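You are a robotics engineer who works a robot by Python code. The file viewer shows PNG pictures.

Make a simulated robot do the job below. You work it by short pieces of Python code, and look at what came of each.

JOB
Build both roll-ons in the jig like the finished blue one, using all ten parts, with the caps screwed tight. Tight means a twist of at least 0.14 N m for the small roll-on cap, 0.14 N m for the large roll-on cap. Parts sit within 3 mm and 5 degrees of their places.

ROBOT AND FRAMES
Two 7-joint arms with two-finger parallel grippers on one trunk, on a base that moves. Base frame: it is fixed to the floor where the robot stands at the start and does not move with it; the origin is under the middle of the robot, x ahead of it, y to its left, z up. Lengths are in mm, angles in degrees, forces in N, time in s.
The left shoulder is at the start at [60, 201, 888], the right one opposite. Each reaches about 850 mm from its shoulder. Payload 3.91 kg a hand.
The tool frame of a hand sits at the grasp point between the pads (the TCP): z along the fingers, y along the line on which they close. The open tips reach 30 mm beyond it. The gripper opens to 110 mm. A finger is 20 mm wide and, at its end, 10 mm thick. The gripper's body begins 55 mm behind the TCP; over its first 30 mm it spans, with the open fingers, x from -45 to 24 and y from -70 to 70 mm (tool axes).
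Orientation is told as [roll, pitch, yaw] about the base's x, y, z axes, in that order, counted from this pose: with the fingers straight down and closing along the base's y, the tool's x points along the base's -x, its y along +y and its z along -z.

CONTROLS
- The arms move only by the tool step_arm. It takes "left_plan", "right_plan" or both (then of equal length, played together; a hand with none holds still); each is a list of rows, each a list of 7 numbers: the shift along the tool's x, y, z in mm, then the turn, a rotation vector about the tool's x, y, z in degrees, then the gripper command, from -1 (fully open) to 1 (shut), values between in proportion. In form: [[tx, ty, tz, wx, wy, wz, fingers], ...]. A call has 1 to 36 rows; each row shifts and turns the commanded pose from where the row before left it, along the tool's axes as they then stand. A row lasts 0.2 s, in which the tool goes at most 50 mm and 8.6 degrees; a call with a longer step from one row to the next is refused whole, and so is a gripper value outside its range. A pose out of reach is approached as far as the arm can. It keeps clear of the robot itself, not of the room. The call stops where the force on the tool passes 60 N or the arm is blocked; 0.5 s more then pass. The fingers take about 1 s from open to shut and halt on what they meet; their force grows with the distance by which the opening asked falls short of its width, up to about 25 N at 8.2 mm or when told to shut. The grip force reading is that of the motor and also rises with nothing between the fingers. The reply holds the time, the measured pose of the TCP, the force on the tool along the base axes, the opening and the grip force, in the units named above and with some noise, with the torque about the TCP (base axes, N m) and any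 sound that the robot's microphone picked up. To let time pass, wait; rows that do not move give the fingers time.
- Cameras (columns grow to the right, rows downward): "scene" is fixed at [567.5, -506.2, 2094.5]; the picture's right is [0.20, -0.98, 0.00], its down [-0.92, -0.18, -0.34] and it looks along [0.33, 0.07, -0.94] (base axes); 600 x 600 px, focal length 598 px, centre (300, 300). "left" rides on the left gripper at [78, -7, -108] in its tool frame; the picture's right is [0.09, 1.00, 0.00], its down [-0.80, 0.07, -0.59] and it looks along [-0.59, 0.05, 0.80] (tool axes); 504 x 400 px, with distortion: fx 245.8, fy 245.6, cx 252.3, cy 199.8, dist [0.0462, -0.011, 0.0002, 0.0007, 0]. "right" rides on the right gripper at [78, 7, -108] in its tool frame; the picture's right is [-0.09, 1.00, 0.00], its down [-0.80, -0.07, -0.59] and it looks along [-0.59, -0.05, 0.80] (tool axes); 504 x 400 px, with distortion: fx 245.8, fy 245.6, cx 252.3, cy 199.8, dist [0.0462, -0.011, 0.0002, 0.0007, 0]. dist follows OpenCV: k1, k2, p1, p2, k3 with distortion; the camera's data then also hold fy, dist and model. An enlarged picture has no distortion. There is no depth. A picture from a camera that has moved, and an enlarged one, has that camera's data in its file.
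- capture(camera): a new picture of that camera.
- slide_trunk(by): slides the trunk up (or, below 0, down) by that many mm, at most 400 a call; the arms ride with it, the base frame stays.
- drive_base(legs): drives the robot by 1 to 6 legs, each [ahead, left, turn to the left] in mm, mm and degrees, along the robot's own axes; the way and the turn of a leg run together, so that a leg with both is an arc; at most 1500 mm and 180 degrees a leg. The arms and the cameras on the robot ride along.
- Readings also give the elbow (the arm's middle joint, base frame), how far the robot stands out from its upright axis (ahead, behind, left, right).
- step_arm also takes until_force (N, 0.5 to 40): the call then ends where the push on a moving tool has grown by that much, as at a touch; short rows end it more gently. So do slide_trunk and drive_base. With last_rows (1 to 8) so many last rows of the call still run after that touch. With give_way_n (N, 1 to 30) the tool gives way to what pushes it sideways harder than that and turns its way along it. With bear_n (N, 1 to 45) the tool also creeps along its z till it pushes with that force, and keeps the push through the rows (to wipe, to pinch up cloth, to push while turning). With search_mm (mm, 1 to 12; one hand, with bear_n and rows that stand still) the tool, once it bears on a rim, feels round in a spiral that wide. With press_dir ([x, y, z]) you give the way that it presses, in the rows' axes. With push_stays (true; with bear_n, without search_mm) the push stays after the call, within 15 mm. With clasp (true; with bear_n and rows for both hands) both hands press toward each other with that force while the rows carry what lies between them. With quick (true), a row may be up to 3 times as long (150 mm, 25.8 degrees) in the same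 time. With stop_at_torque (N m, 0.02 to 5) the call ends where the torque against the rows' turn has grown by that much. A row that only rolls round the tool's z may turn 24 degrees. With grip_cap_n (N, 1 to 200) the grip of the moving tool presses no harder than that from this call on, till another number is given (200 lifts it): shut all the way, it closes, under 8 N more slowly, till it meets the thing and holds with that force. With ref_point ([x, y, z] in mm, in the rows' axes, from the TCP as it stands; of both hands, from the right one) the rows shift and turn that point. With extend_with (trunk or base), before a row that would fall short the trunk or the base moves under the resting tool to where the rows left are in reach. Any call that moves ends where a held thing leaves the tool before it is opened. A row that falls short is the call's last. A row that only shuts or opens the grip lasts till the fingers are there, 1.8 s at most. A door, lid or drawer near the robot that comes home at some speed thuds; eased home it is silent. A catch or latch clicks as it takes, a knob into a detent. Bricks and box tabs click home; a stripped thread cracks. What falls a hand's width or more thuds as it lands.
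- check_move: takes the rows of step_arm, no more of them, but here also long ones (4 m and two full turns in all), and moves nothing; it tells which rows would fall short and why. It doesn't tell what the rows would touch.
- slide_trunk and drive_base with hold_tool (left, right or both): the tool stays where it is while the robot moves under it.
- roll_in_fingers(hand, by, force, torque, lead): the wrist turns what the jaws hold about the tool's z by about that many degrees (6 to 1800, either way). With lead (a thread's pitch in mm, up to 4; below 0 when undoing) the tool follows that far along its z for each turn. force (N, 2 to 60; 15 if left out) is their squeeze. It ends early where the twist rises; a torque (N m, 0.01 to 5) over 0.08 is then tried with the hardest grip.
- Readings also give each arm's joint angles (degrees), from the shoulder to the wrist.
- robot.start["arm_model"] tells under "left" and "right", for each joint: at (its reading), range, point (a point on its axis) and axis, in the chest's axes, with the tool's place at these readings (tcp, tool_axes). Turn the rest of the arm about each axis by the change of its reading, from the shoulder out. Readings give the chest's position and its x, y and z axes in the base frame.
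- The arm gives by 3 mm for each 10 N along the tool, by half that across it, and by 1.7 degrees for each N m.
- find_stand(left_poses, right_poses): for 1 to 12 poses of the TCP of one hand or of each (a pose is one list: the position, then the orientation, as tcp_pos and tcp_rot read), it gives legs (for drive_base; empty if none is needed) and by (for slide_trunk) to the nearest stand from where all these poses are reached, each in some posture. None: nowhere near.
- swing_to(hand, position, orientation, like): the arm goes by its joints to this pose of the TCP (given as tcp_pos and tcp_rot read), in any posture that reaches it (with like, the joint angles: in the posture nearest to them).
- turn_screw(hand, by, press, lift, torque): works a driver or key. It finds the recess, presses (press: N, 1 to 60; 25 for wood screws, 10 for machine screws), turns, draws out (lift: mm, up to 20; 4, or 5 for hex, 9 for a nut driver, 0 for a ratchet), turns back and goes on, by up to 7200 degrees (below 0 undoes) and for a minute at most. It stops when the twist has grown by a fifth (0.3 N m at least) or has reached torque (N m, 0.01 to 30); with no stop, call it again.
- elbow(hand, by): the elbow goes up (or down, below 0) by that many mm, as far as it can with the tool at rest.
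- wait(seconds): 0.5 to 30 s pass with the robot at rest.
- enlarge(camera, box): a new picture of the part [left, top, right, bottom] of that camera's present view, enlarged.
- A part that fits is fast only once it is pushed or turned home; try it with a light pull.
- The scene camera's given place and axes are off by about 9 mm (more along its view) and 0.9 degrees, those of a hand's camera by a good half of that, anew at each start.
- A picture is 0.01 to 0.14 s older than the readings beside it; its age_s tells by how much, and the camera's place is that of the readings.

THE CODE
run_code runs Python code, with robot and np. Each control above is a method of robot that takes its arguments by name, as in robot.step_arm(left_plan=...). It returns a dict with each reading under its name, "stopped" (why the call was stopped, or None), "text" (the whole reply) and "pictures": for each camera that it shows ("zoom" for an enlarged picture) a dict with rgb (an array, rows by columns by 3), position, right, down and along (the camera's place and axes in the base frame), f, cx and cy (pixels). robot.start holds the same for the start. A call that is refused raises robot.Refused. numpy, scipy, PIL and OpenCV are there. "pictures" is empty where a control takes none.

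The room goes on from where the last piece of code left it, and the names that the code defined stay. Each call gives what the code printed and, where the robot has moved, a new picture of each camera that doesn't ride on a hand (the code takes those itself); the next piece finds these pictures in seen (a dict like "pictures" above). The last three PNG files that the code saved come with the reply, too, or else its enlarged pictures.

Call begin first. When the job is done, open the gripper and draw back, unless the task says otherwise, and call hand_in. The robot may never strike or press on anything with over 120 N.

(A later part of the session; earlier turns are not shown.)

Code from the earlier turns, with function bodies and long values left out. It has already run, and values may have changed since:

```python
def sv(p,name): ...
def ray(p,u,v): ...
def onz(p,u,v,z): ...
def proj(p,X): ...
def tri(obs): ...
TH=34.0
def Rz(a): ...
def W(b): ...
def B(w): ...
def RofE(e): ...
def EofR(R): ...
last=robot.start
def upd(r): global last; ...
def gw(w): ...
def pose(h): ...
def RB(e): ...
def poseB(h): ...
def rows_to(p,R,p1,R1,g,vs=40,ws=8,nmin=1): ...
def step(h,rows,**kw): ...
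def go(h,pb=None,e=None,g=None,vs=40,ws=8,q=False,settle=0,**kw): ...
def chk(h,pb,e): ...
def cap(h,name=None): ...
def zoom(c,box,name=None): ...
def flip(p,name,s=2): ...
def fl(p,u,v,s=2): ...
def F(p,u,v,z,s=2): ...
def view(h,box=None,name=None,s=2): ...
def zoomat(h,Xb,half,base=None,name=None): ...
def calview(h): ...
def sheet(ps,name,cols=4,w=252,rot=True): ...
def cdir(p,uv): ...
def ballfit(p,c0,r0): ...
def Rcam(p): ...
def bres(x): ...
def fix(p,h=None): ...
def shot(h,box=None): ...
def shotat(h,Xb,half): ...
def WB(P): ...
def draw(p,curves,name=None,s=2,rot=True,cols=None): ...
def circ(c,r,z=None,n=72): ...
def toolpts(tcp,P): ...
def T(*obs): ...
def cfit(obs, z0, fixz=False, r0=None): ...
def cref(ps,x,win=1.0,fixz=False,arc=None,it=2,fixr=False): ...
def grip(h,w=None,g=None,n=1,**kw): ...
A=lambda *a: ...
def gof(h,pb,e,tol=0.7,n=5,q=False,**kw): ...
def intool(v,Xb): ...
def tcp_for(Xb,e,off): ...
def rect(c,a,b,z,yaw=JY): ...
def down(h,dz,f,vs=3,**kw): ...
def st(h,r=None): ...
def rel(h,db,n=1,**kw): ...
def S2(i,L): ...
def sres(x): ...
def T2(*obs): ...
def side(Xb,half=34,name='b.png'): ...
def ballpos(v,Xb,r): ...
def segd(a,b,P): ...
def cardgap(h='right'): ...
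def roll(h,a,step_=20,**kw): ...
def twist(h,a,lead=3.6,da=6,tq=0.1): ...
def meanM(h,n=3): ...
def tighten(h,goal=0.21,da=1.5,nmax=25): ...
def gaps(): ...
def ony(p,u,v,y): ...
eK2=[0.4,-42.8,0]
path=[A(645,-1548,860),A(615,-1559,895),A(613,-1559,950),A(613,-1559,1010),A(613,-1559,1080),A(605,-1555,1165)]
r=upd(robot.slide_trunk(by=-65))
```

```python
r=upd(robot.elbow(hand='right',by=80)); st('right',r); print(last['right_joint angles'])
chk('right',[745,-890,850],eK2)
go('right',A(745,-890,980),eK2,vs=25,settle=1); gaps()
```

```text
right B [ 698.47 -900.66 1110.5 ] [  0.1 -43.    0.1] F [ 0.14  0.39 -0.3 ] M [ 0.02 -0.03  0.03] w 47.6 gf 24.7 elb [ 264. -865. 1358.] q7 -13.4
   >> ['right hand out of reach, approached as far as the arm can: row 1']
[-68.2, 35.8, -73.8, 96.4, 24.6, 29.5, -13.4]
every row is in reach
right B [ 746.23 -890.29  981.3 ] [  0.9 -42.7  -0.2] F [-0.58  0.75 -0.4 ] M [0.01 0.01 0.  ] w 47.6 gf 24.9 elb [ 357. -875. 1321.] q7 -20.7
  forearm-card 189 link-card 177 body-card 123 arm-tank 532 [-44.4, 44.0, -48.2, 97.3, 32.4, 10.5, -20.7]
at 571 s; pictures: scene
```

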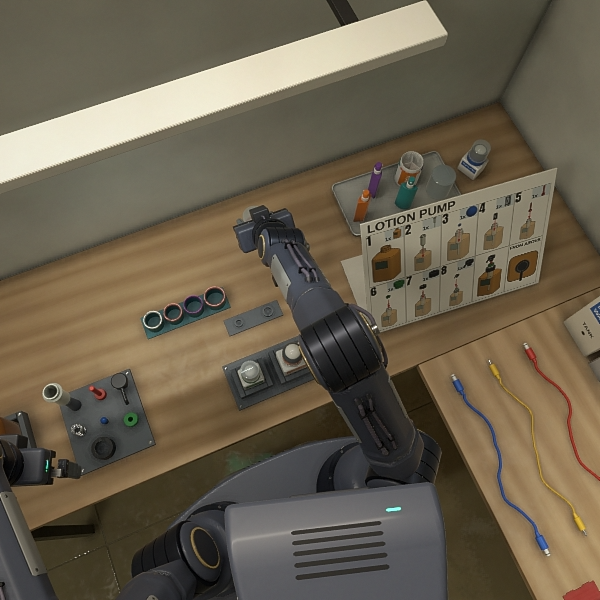

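```python
eK3=[0.4,-42.8,-25]
go('right',A(740,-905,960),eK3,vs=20,ws=5,settle=1); gaps()
gof('right',A(740,-905,862),eK3,vs=15,until_force=4,n=2); gaps()
flip(shot('right'),'a.png')
r=down('right',24,3,vs=1.5)
flip(shot('right'),'b.png')
```

```text
right B [ 739.76 -902.21  961.3 ] [  0.3 -43.2 -24.9] F [-0.67 -0.27  0.4 ] M [ 0.03 -0.01  0.01] w 47.6 gf 25.0 elb [ 353. -745. 1252.] q7 8.7
  forearm-card 228 link-card 199 body-card 139 arm-tank 533 [-58.3, 66.6, -71.7, 95.2, 40.8, 19.4, 8.7]
right B [ 740.27 -905.21  860.8 ] [  0.  -42.8 -24.9] F [ 0.64 -0.31  0.4 ] M [-0.02 -0.02  0.01] w 47.6 gf 25.2 elb [ 399. -755. 1221.] q7 7.7
  forearm-card 217 link-card 209 body-card 154 arm-tank 532 [-49.2, 71.6, -58.6, 96.2, 43.7, 5.4, 7.7]
right B [ 740.5 -903.8  843.2] [  0.  -42.8 -24.9] F [ 0.33  0.14 -0.4 ] M [ 0.02 -0.03  0.  ] w 47.6 gf 24.7 elb [ 409. -757. 1212.] q7 8.0
   >> ["stopped in row 13 (right hand): the force on the tool changed by as much as was asked; the commanded pose now lies on the row's line, as far along as the tool got"]
at 581 s; pictures: scene, a.png, b.png
```

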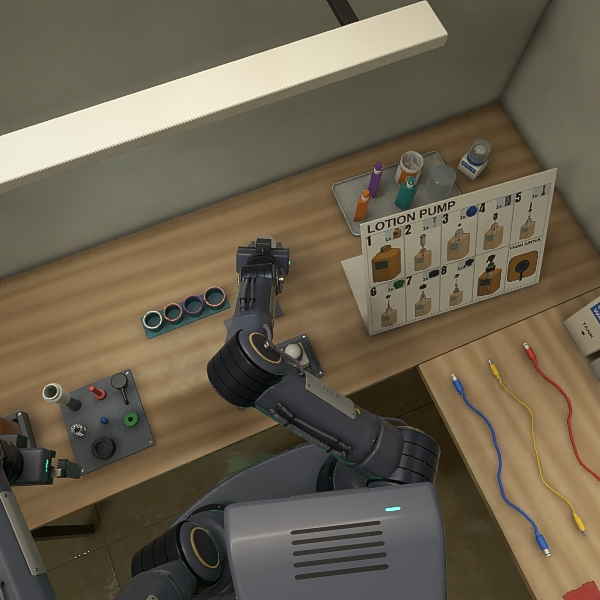

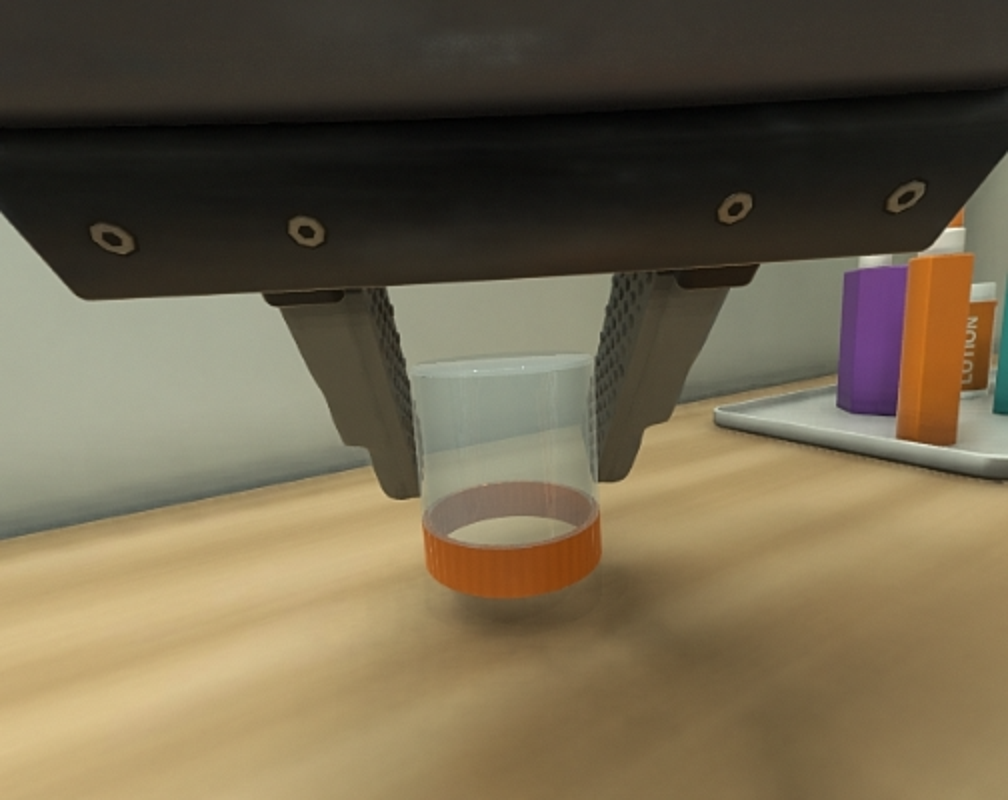

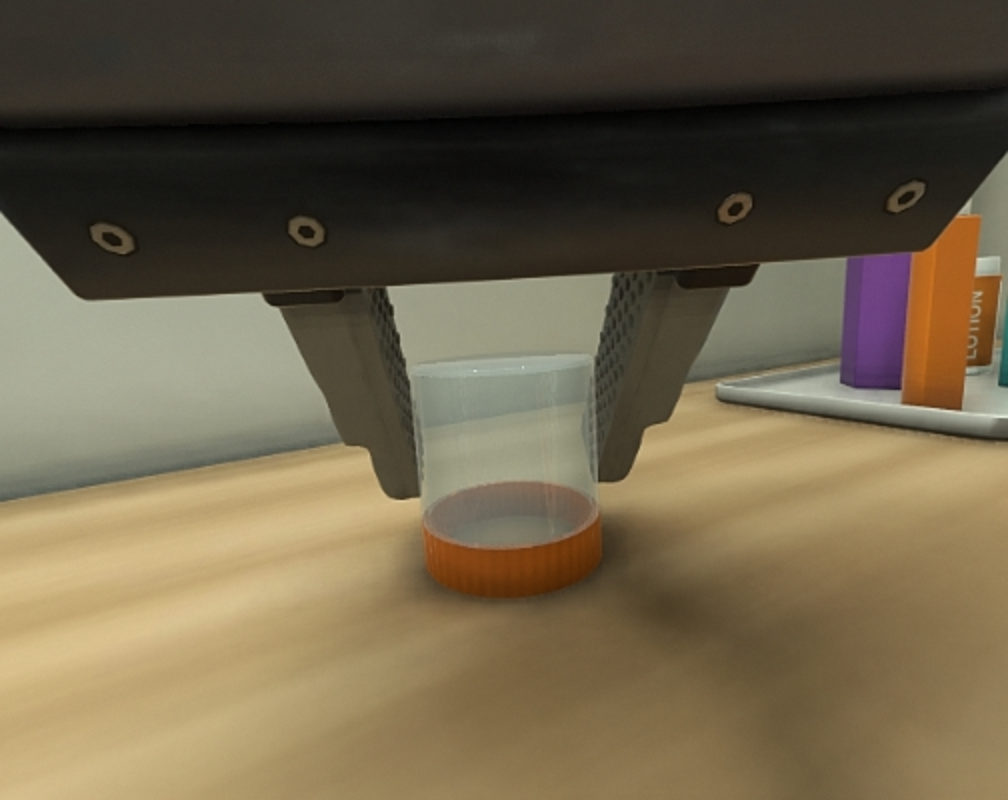

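```python
grip('right',72)
kc=poseB('right')[0]+Rz(-25)@[12.9,0,0]; print(kc)
rel('right',[-15,7,45],n=4); rel('right',[0,0,45],n=3)
go('right',A(kc[0],kc[1],935),[0,0,0],vs=20,ws=5,settle=1); print(last['right_joint angles'])
r=upd(robot.elbow(hand='right',by=60)); st('right',r); print(last['right_joint angles'])
gof('right',A(kc[0],kc[1],905),[0,0,0],vs=15,n=2); gaps()
v=shotat('right',[kc[0],kc[1],825],70); flip(v,'a.png')
```

```text
right B [ 740.42 -903.74  843.  ] [ -0.1 -42.7 -24.7] F [-1.31 -0.33  0.6 ] M [ 0.04 -0.    0.02] w 71.8 gf 0.2 elb [ 409. -757. 1212.] q7 8.0
[ 752.11 -909.19  843.  ]
right B [ 725.33 -897.67  888.6 ] [  0.7 -42.6 -25.1] F [ 0.41 -0.64 -1.  ] M [ 0.04  0.02 -0.01] w 71.8 gf 0.1 elb [ 372. -748. 1240.] q7 8.7
right B [ 724.65 -896.72  934.5 ] [  0.6 -42.6 -25.1] F [-0.39 -0.22 -0.1 ] M [-0.04  0.01  0.  ] w 71.8 gf 0.0 elb [ 352. -745. 1255.] q7 9.5
right B [ 753.77 -910.94  936.  ] [-0.1  0.3 -0.1] F [ 0.92  0.47 -0.3 ] M [0.01 0.   0.01] w 71.8 gf 0.0 elb [ 456. -857. 1225.] q7 -10.2
[-29.0, 64.5, -54.9, 56.2, 28.6, 74.8, -10.2]
right B [ 754.35 -911.33  935.2 ] [ 0.1  0.2 -0.2] F [0.25 0.55 0.6 ] M [-0.02 -0.01  0.  ] w 71.8 gf 0.0 elb [ 455. -903. 1240.] q7 -1.4
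   >> ['right hand out of reach, approached as far as the arm can: row 1']
[-22.5, 58.8, -35.7, 56.2, 10.4, 71.7, -1.4]
right B [ 752.37 -908.91  905.2 ] [-0.2  0.1 -0.2] F [-0.17 -0.25  0.6 ] M [0.01 0.   0.01] w 71.8 gf 0.1 elb [ 464. -901. 1232.] q7 -1.4
  forearm-card 187 link-card 200 body-card 151 arm-tank 532 [-22.1, 60.6, -35.1, 58.7, 10.7, 67.1, -1.4]
at 589 s; pictures: scene, a.png
```

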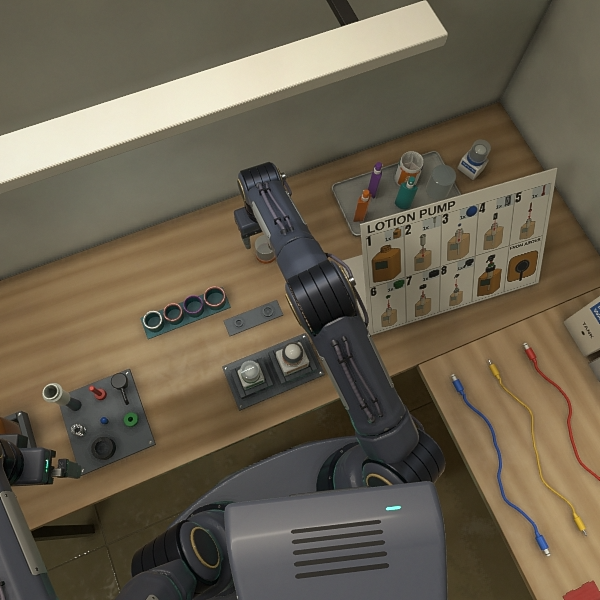

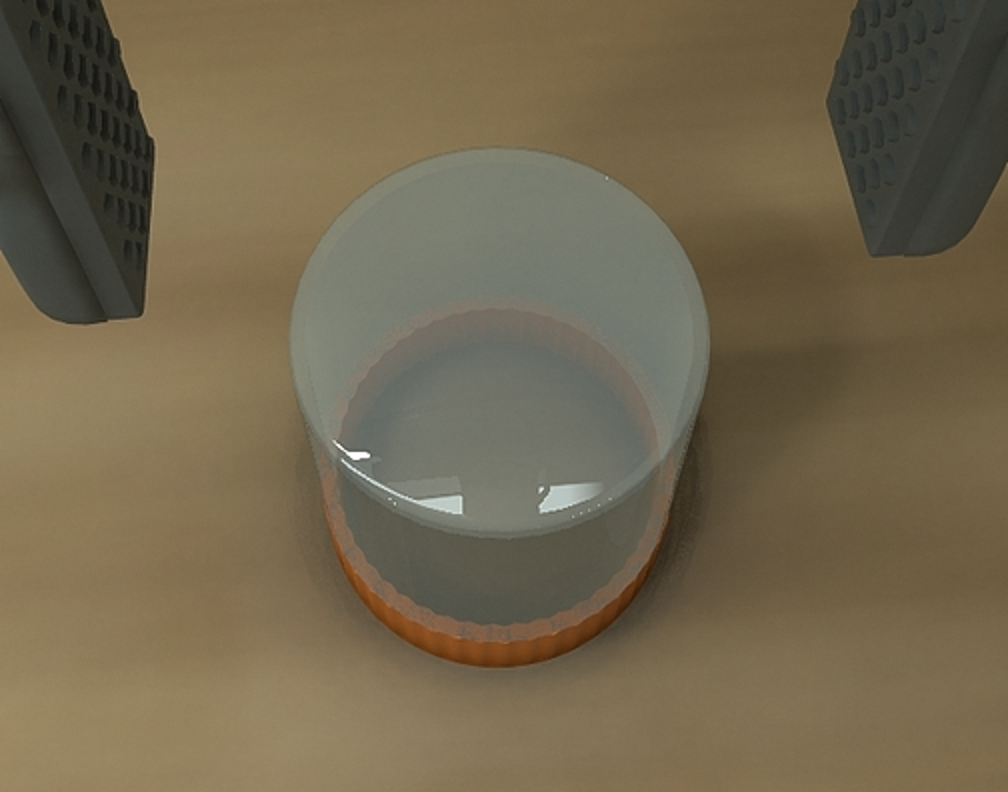

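```python
xb,e=cfit([(v,[(322,470),(497,297),(673,465),(500,642)])],807.5,fixz=True); print('band',xb,e)
print(cfit([(v,[(290,340),(497,147),(711,340),(502,538)])],848,r0=24.3))
r=gof('right',A(xb[0]-0.8,xb[1]+1.8,849),[0,0,0],vs=12,until_force=4,n=3)
if not r['stopped']:
    grip('right',g=1,grip_cap_n=200); grip('right',g=1,n=2); gC=poseB('right')
    v=shot('right',[140,70,370,250]); flip(v,'a.png')
    rel('right',[0,0,30],n=3)
    go('right',A(700,-890,985),[0,0,0],vs=25,q=True)
    gof('right',A(484,-864.5,980),[0,0,0],vs=30,n=2); print(last['right_joint angles'])
go('left',A(500,-560,1080),[0,-30,-70],q=True)
go('left',A(585,-655,1020),[0,-45,-116],vs=25,q=True)
go('left',A(585,-655,935),[0,-45,-116],vs=20,settle=1,until_force=8); print(last['left_joint angles'])
vl=side([483,-865,900],half=40)
```

```text
band [ 751.13 -908.34  807.5    24.35] 0.07
(array([ 750.71, -908.65,  848.83,   24.3 ]), 0.11)
right B [ 751.09 -905.63  850.1 ] [-0.4  0.3  0.4] F [-0.14 -0.39  0.1 ] M [0.04 0.02 0.03] w 71.8 gf 0.1 elb [ 481. -896. 1208.] q7 -1.9
right B [ 750.53 -905.74  850.1 ] [0.  0.2 0.5] F [0.42 0.44 0.  ] M [0.03 0.02 0.03] w 47.8 gf 25.2 elb [ 479. -897. 1208.] q7 -2.1
right B [ 751.03 -906.07  849.9 ] [0.  0.2 0.5] F [-0.61  0.53  1.2 ] M [-0.01  0.06  0.01] w 47.8 gf 24.5 elb [ 479. -897. 1208.] q7 -2.2
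right B [ 749.56 -904.85  878.4 ] [-0.1  0.1  0.3] F [-0.61  0.17 -0.1 ] M [-0.01 -0.01  0.03] w 47.8 gf 24.2 elb [ 469. -898. 1223.] q7 -1.6
right B [ 483.32 -865.19  979.2 ] [-0.3 -0.3  0.3] F [-0.28 -0.05 -0.1 ] M [-0.04  0.04 -0.03] w 47.8 gf 25.0 elb [ 246. -953. 1371.] q7 20.4
[-62.4, 21.3, -46.1, 117.8, -5.4, 53.1, 20.4]
left B [ 585.53 -655.01  934.1 ] [  -0.3  -45.1 -115.5] F [-0.22  0.39 -0.1 ] M [-0.01 -0.01  0.  ] w 110.1 gf 0.0 elb [ 413. -449. 1275.] q7 -123.3
[2.1, 41.4, 2.4, 90.1, 20.8, 69.0, -123.3]
at 610 s; pictures: scene, a.png, b.png
```

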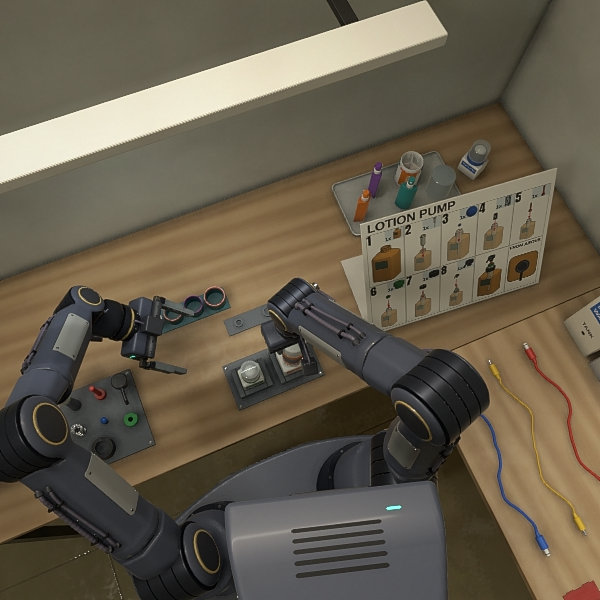

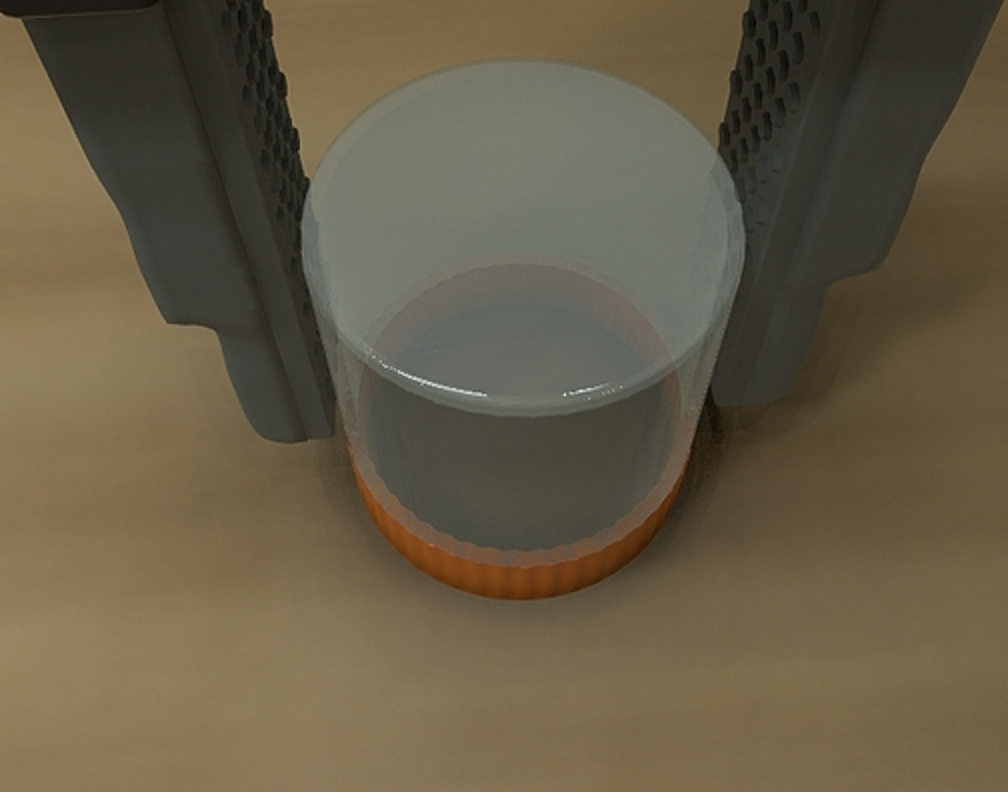

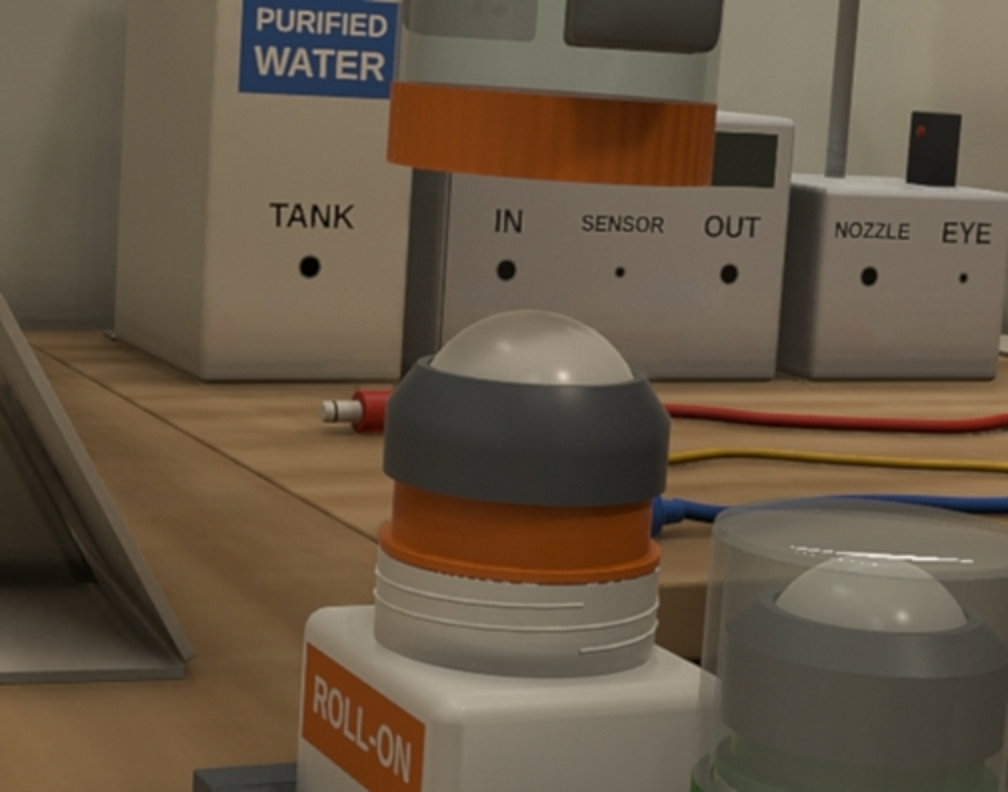

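```python
roll('right',-180,step_=15); gaps()
gof('right',A(484.3,-864.5,950),[0,0,180],vs=4,until_force=4,n=2); gaps()
v=shot('right',[150,60,360,225]); flip(v,'a.png')
vl=side([483,-865,885],half=34)
```

```text
right B [ 482.33 -864.51  979.3 ] [   0.2   -0.  -179.7] F [0.64 0.05 0.3 ] M [ 0.01  0.02 -0.01] w 47.8 gf 24.8 elb [  267. -1009.  1360.] q7 -146.2
  forearm-card 279 link-card 213 body-card 170 arm-tank 525 [-34.2, 15.9, -12.0, 117.7, -18.7, 56.1, -146.2]
right B [ 484.8  -864.61  950.1 ] [  -0.4   -0.1 -179.9] F [-0.08  0.06  0.  ] M [0.01 0.03 0.02] w 47.8 gf 24.6 elb [  284. -1000.  1355.] q7 -146.0
  forearm-card 264 link-card 206 body-card 160 arm-tank 527 [-32.3, 19.5, -12.2, 119.9, -19.2, 49.6, -146.0]
at 616 s; pictures: scene, a.png, b.png
```

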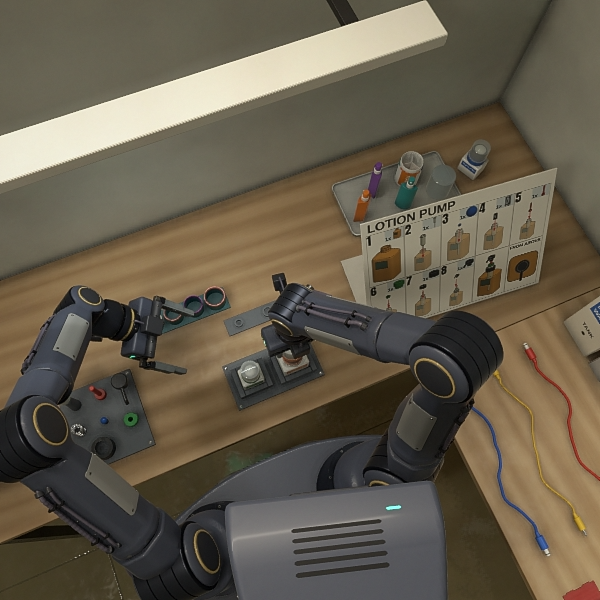

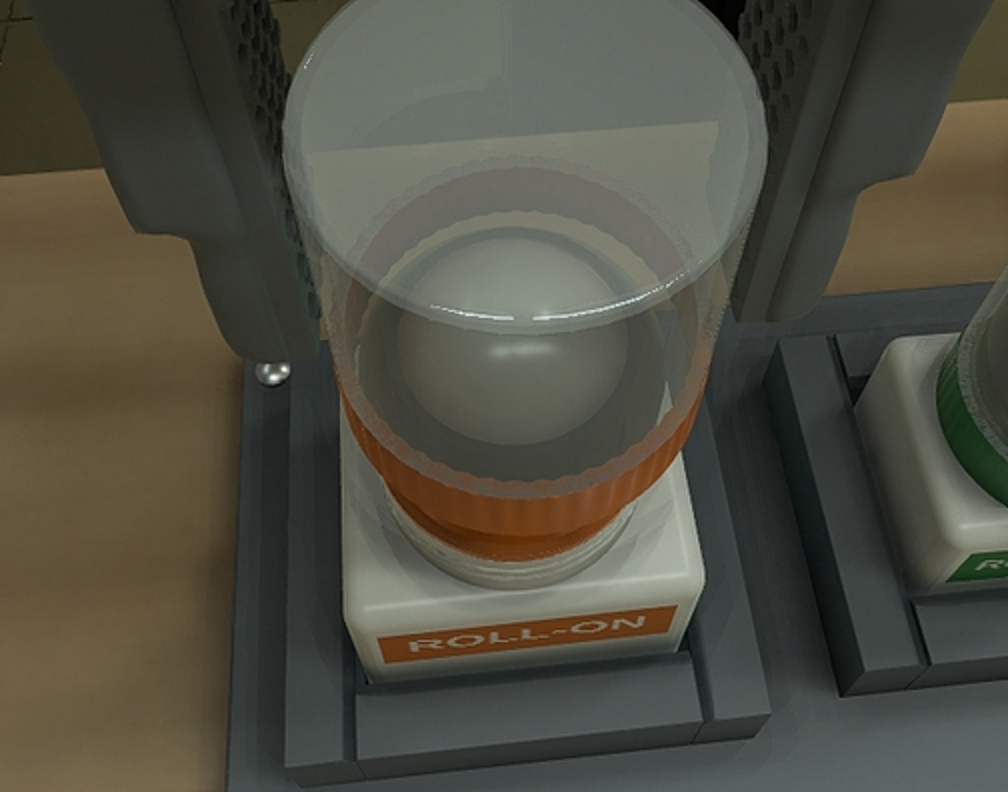

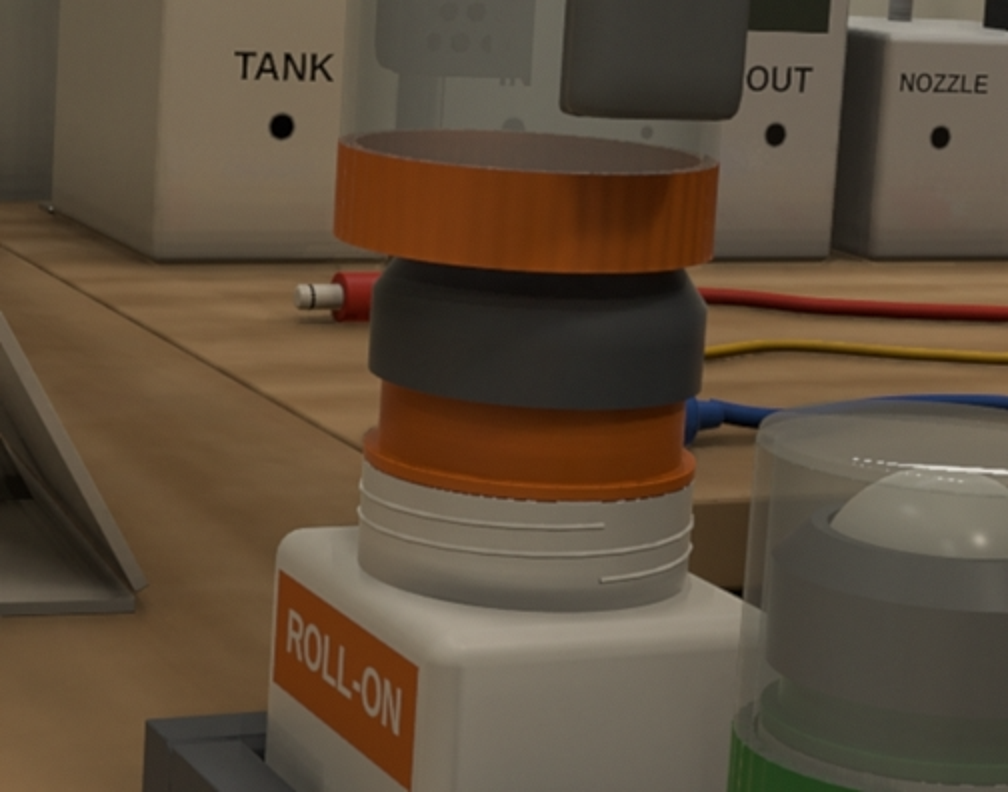

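```python
rel('right',[-3.0,-1.1,0]); rel('right',[0,0,-5],n=3)
v=shot('right',[150,60,360,225]); flip(v,'a.png')
vl=side([483,-865,885],half=34)
```

```text
right B [ 481.65 -866.23  950.8 ] [  -0.4   -0.1 -179.9] F [-0.23 -0.69 -0.6 ] M [-0.01 -0.    0.  ] w 47.8 gf 25.3 elb [  282. -1002.  1356.] q7 -145.8
right B [ 481.69 -865.65  944.4 ] [  -0.4   -0.1 -179.9] F [ 0.8  -0.06  0.5 ] M [-0.01 -0.02 -0.01] w 47.8 gf 24.8 elb [  286. -1001.  1356.] q7 -145.8
at 618 s; pictures: scene, a.png, b.png
```

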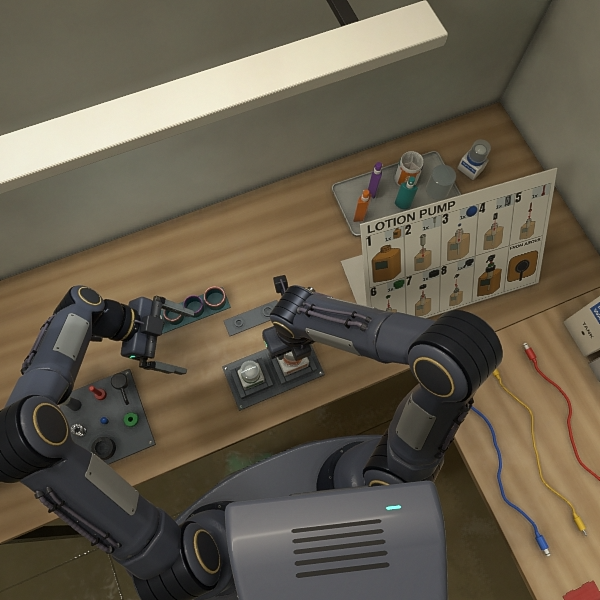

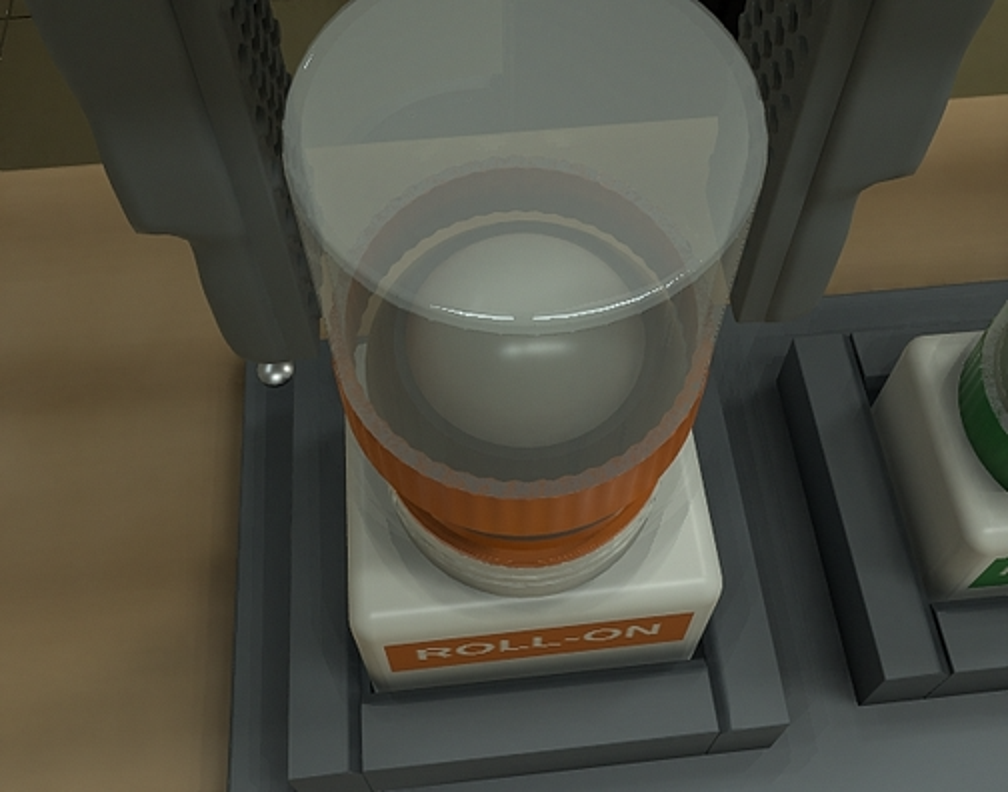

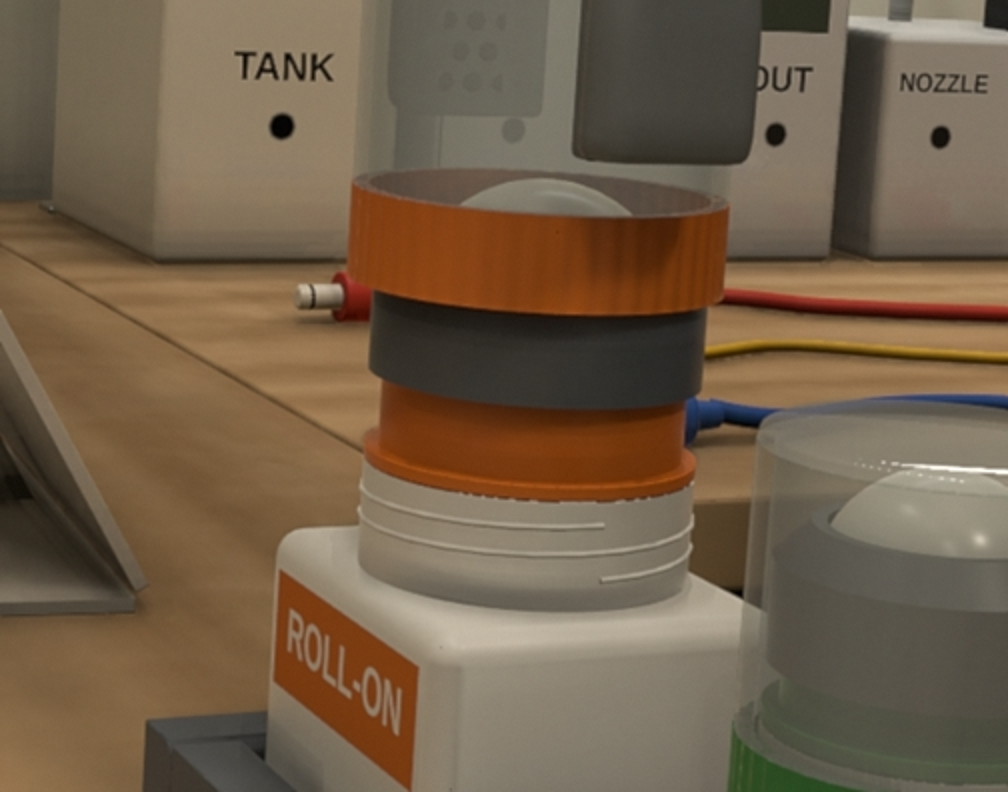

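```python
rel('right',[-0.4,0.4,0])
r=down('right',40,5,vs=1.2)
vl=side([483,-865,878],half=34)
```

```text
right B [ 481.24 -866.31  943.9 ] [  -0.4   -0.1 -179.9] F [ 0.    0.72 -1.  ] M [-0.02  0.01  0.01] w 47.8 gf 24.9 elb [ 284. -999. 1359.] q7 -145.6
right B [ 479.97 -865.33  911.9 ] [  -0.4    0.  -179.9] F [-0.25 -0.55  1.3 ] M [ 0.03 -0.04 -0.02] w 47.8 gf 24.6 elb [ 308. -986. 1352.] q7 -144.7
   >> ["stopped in row 29 (right hand): the force on the tool changed by as much as was asked; the commanded pose now lies on the row's line, as far along as the tool got"]
at 625 s; pictures: scene, b.png
```

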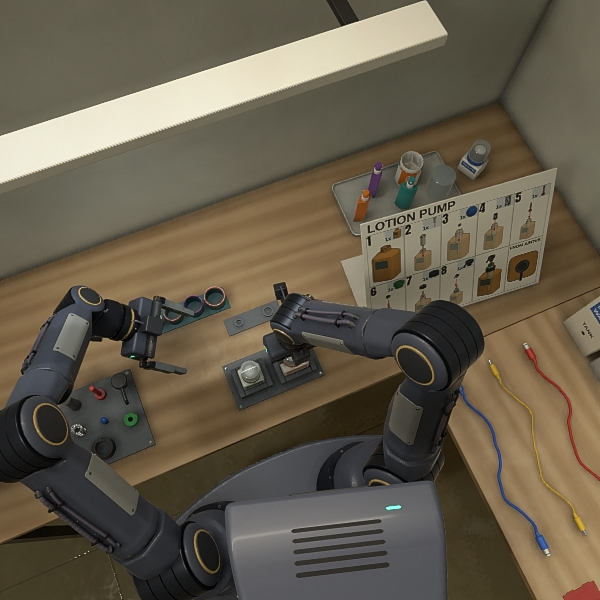

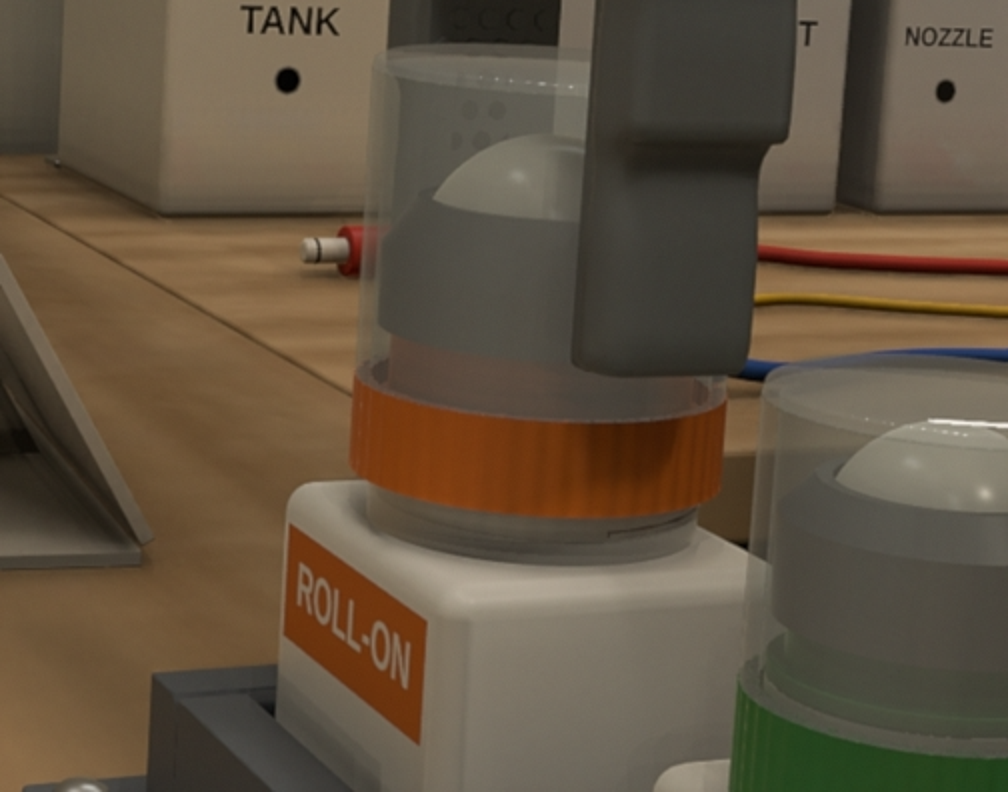

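```python
rel('right',[0,0,-1.2]); TOT=0
for i in range(6):
    r,d=twist('right',45,lead=3.8); TOT+=d
    if r['stopped'] or np.linalg.norm(last['right_contact_force'])>15: break
print(TOT); st('right')
vl=side([483,-865,878],half=34)
```

```text
right B [ 479.94 -865.56  911.9 ] [  -0.4    0.  -179.9] F [-0.16  1.19  0.7 ] M [ 0.04 -0.09  0.01] w 47.8 gf 25.1 elb [ 308. -988. 1350.] q7 -144.8
turned 44.8 [ 480.33 -864.98  911.4 ] [ -0.6   0.3 135.2] F [1.56 0.88 5.4 ] M [-0.   -0.04  0.04] q7 -104.5 []
turned 45.3 [ 480.55 -864.64  913.6 ] [-0.7 -0.3 89.9] F [2.2  1.65 5.1 ] M [-0.01 -0.07  0.03] q7 -67.7 []
turned 45.1 [ 483.   -863.52  912.2 ] [-0.2  0.  44.7] F [ 2.22 -0.65  5.  ] M [-0.12 -0.11  0.04] q7 -33.6 []
turned 44.5 [ 483.09 -866.96  911.5 ] [-0.  -0.6  0. ] F [ 1.44 -0.73  7.8 ] M [-0.16  0.03  0.02] q7 -1.2 []
turned 45.1 [ 482.51 -867.29  911.  ] [  0.3  -0.3 -45.1] F [ 3.49 -1.27  7.7 ] M [-0.05 -0.15  0.05] q7 31.1 []
turned 44.9 [ 481.04 -866.42  910.5 ] [  0.3   0.  -90. ] F [ 1.9  -3.45  8.2 ] M [-0.    0.09  0.05] q7 65.0 []
269.70000000000005
right B [ 481.04 -866.42  910.5 ] [  0.3   0.  -90. ] F [ 1.9  -3.45  8.2 ] M [-0.    0.09  0.05] w 47.8 gf 25.0 elb [ 259. -763. 1311.] q7 65.0
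at 640 s; pictures: scene, b.png
```

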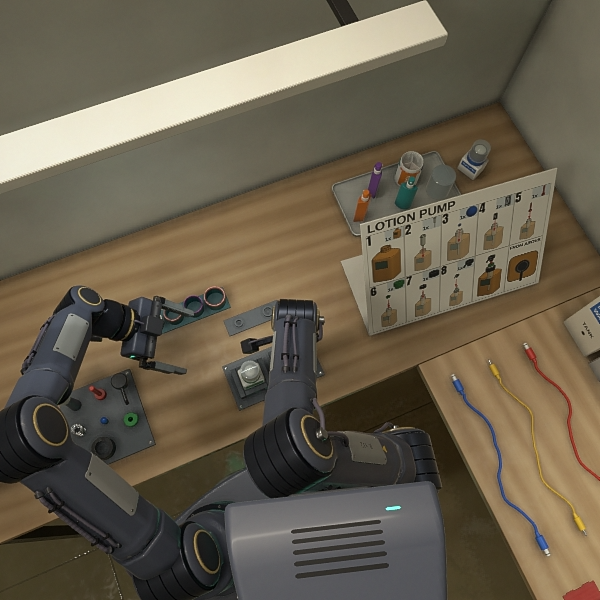

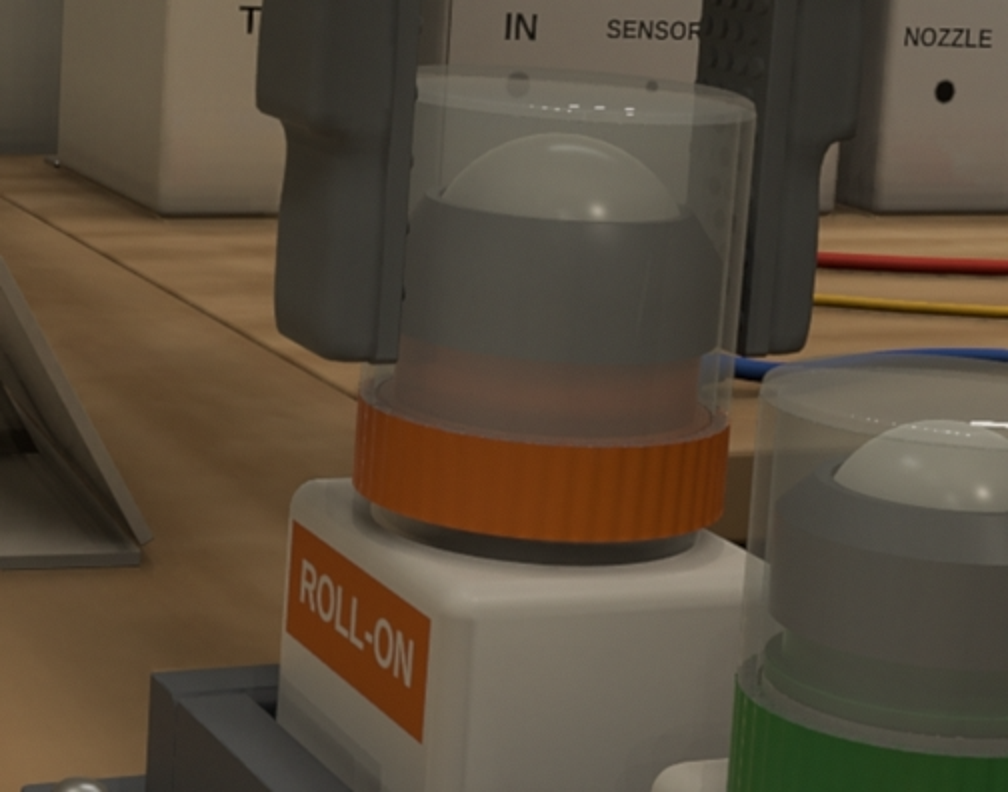

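```python
rel('right',[0.3,-0.3,2.0])
grip('right',66)
roll('right',-270,step_=15)
grip('right',g=1); grip('right',g=1,n=2)
rel('right',[0,0,-1.6])
for i in range(7):
    r,d=twist('right',30,lead=4,da=3,tq=0.08); TOT+=d
    if r['stopped'] or np.linalg.norm(last['right_contact_force'])>15 or B(last['right_moment'])[2]>0.11: break
print(TOT); st('right')
vl=side([483,-865,878],half=34)
```

```text
right B [ 481.27 -866.45  910.5 ] [  0.2   0.  -90. ] F [ 1.66 -1.48  4.4 ] M [0.   0.07 0.03] w 47.8 gf 25.0 elb [ 259. -762. 1312.] q7 65.0
right B [ 480.57 -866.59  910.5 ] [  0.3  -0.1 -90.2] F [ 0.64  0.41 -0.7 ] M [0.04 0.02 0.01] w 65.8 gf 0.0 elb [ 259. -762. 1312.] q7 65.1
right B [ 481.49 -866.12  910.8 ] [  -0.2    0.2 -179.8] F [-0.06 -0.08 -0.6 ] M [-0.01 -0.    0.  ] w 65.8 gf 0.1 elb [ 312. -989. 1346.] q7 -143.8
right B [ 481.43 -865.84  911.2 ] [   0.     0.3 -179.9] F [ 0.25 -0.17  1.9 ] M [0.01 0.01 0.01] w 47.9 gf 25.4 elb [ 308. -991. 1349.] q7 -143.2
right B [ 481.38 -865.92  911.2 ] [   0.     0.3 -179.9] F [0.75 0.22 1.8 ] M [-0.03  0.01  0.05] w 47.9 gf 24.3 elb [ 308. -991. 1349.] q7 -143.3
right B [ 481.46 -865.62  911.1 ] [  0.2   0.2 180. ] F [ 0.55 -1.69  4.2 ] M [-0.07  0.02  0.01] w 47.9 gf 24.6 elb [ 309. -990. 1347.] q7 -143.2
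turned 29.5 [ 481.02 -865.92  909.4 ] [  0.    0.3 150.1] F [ 0.77 -0.64  5.  ] M [-0.07  0.06  0.05] q7 -117.5 []
turned 29.7 [ 481.16 -865.9   909.1 ] [ -0.3  -0.  120.3] F [ 0.47 -0.56  4.1 ] M [-0.03  0.03  0.03] q7 -92.7 []
turned 29.8 [ 480.66 -866.28  909.1 ] [-0.6 -0.3 90.1] F [1.62 2.04 1.1 ] M [ 0.03 -0.06  0.06] q7 -67.4 []
turned 30.2 [ 481.6  -865.59  908.8 ] [-0.4 -0.4 59.9] F [1.   0.77 1.7 ] M [ 0.01 -0.04  0.03] q7 -44.7 []
turned 29.8 [ 481.77 -866.07  908.5 ] [-0.1 -0.7 30. ] F [ 3.77 -0.13  0.3 ] M [-0.12 -0.23  0.02] q7 -21.8 []
turned 30.0 [ 482.27 -865.68  907.5 ] [ 0.3 -0.6 -0.1] F [ 3.72 -0.21  2.3 ] M [-0.05 -0.22  0.05] q7 -1.1 []
turned 29.5 [ 482.1  -865.57  907.1 ] [  0.5  -0.5 -29.7] F [ 1.89 -0.07  2.  ] M [-0.04 -0.07  0.  ] q7 20.6 []
478.20000000000005
right B [ 482.1  -865.57  907.1 ] [  0.5  -0.5 -29.7] F [ 1.89 -0.07  2.  ] M [-0.04 -0.07  0.  ] w 47.9 gf 25.1 elb [ 272. -836. 1345.] q7 20.6
at 668 s; pictures: scene, b.png
```

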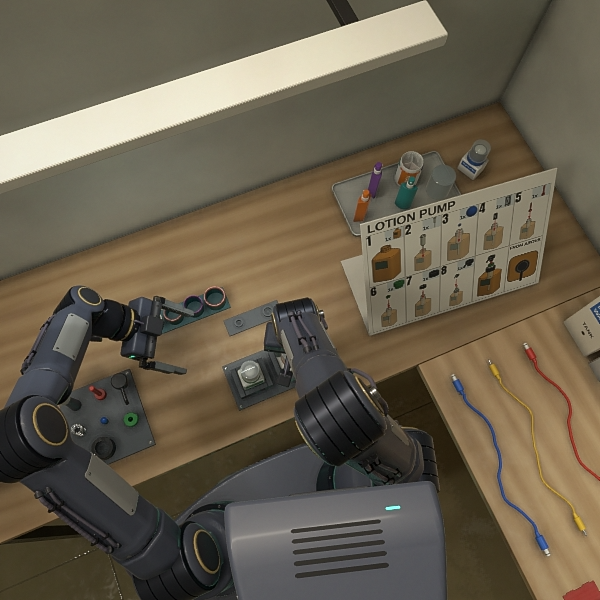

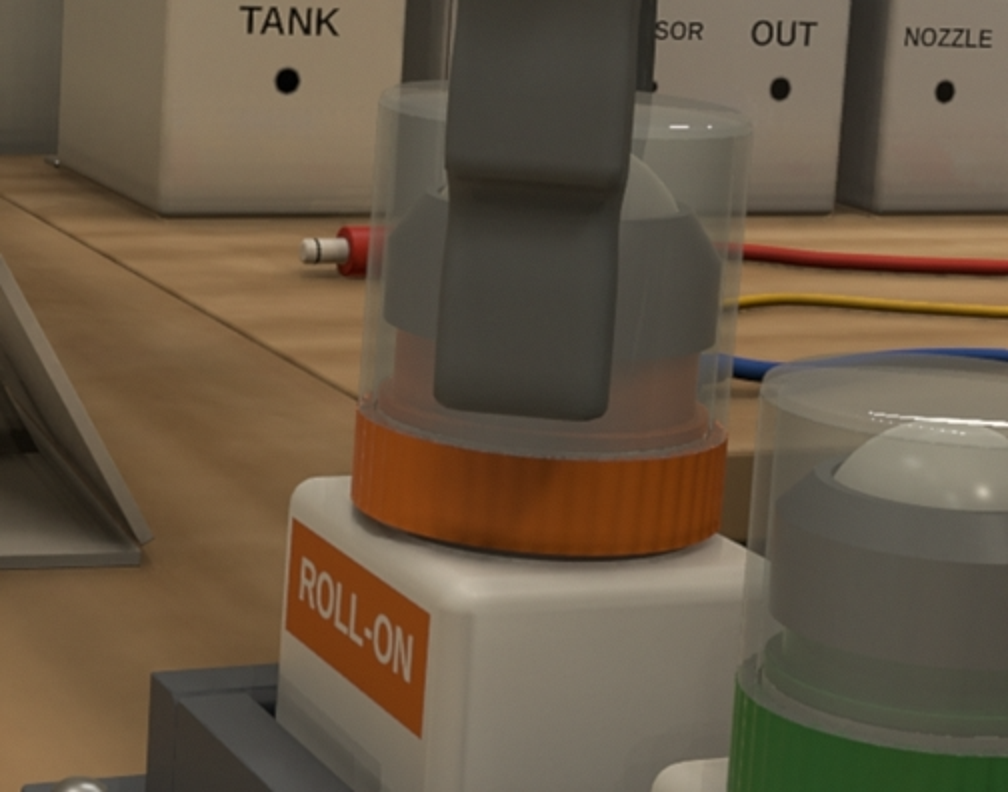

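```python
rel('right',[0.3,0,-1.0])
hit=False
for i in range(7):
    r,d=twist('right',15,lead=4,da=1.5,tq=0.08); TOT+=d
    if r['stopped'] or B(last['right_moment'])[2]>0.11: hit=True; break
    if np.linalg.norm(last['right_contact_force'])>15: break
print(TOT)
if hit:
    rel('right',[0,0,-0.8]); tighten('right',goal=0.225,nmax=16)
vl=side([483,-865,878],half=34)
```

```text
right B [ 482.38 -865.15  907.  ] [  0.4  -0.4 -29.6] F [ 1.27 -1.34  5.1 ] M [-0.02  0.01  0.03] w 47.9 gf 24.8 elb [ 271. -837. 1346.] q7 20.7
turned 15.2 [ 482.07 -866.51  907.2 ] [  0.5  -0.1 -44.8] F [ 2.49 -0.6   1.4 ] M [-0.03 -0.13  0.  ] q7 30.9 []
turned 15.3 [ 481.71 -866.51  907.1 ] [  0.6  -0.1 -60. ] F [ 3.41 -0.13  1.1 ] M [-0.05 -0.23  0.06] q7 42.3 []
turned 9.9 [ 481.49 -866.48  907.3 ] [  0.7  -0.2 -69.9] F [1.5  0.44 0.1 ] M [-0.04 -0.13 -0.02] q7 49.9 ['stopped in row 8 (right hand): the torque grew by the amount asked; the commanded pose is now the measured one']
518.6000000000001
right B [ 481.57 -866.54  907.  ] [  0.7  -0.1 -69.9] F [1.39 0.27 1.4 ] M [ 0.01 -0.09 -0.02] w 47.9 gf 24.6 elb [ 263. -791. 1325.] q7 49.8
yaw -71.0 torque 0.049 F [ 0.69 -0.95  5.9 ] []
yaw -72.7 torque 0.090 F [ 2.29 -1.43  2.3 ] []
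yaw -74.0 torque 0.116 F [ 1.8  -0.73  1.3 ] []
yaw -75.4 torque 0.161 F [ 0.68 -2.39  2.7 ] []
yaw -77.0 torque 0.168 F [ 1.15 -3.67  5.  ] []
yaw -78.6 torque 0.173 F [1.97 0.6  1.5 ] []
yaw -79.9 torque 0.162 F [-0.69  0.23  1.8 ] []
yaw -81.3 torque 0.211 F [ 0.21 -2.55  2.4 ] []
yaw -82.9 torque 0.203 F [ 1.   -0.31  2.2 ] []
yaw -84.6 torque 0.200 F [ 1.02 -1.53  1.5 ] []
yaw -86.0 torque 0.237 F [ 0.85 -2.5   1.9 ] []
at 704 s; pictures: scene, b.png
```

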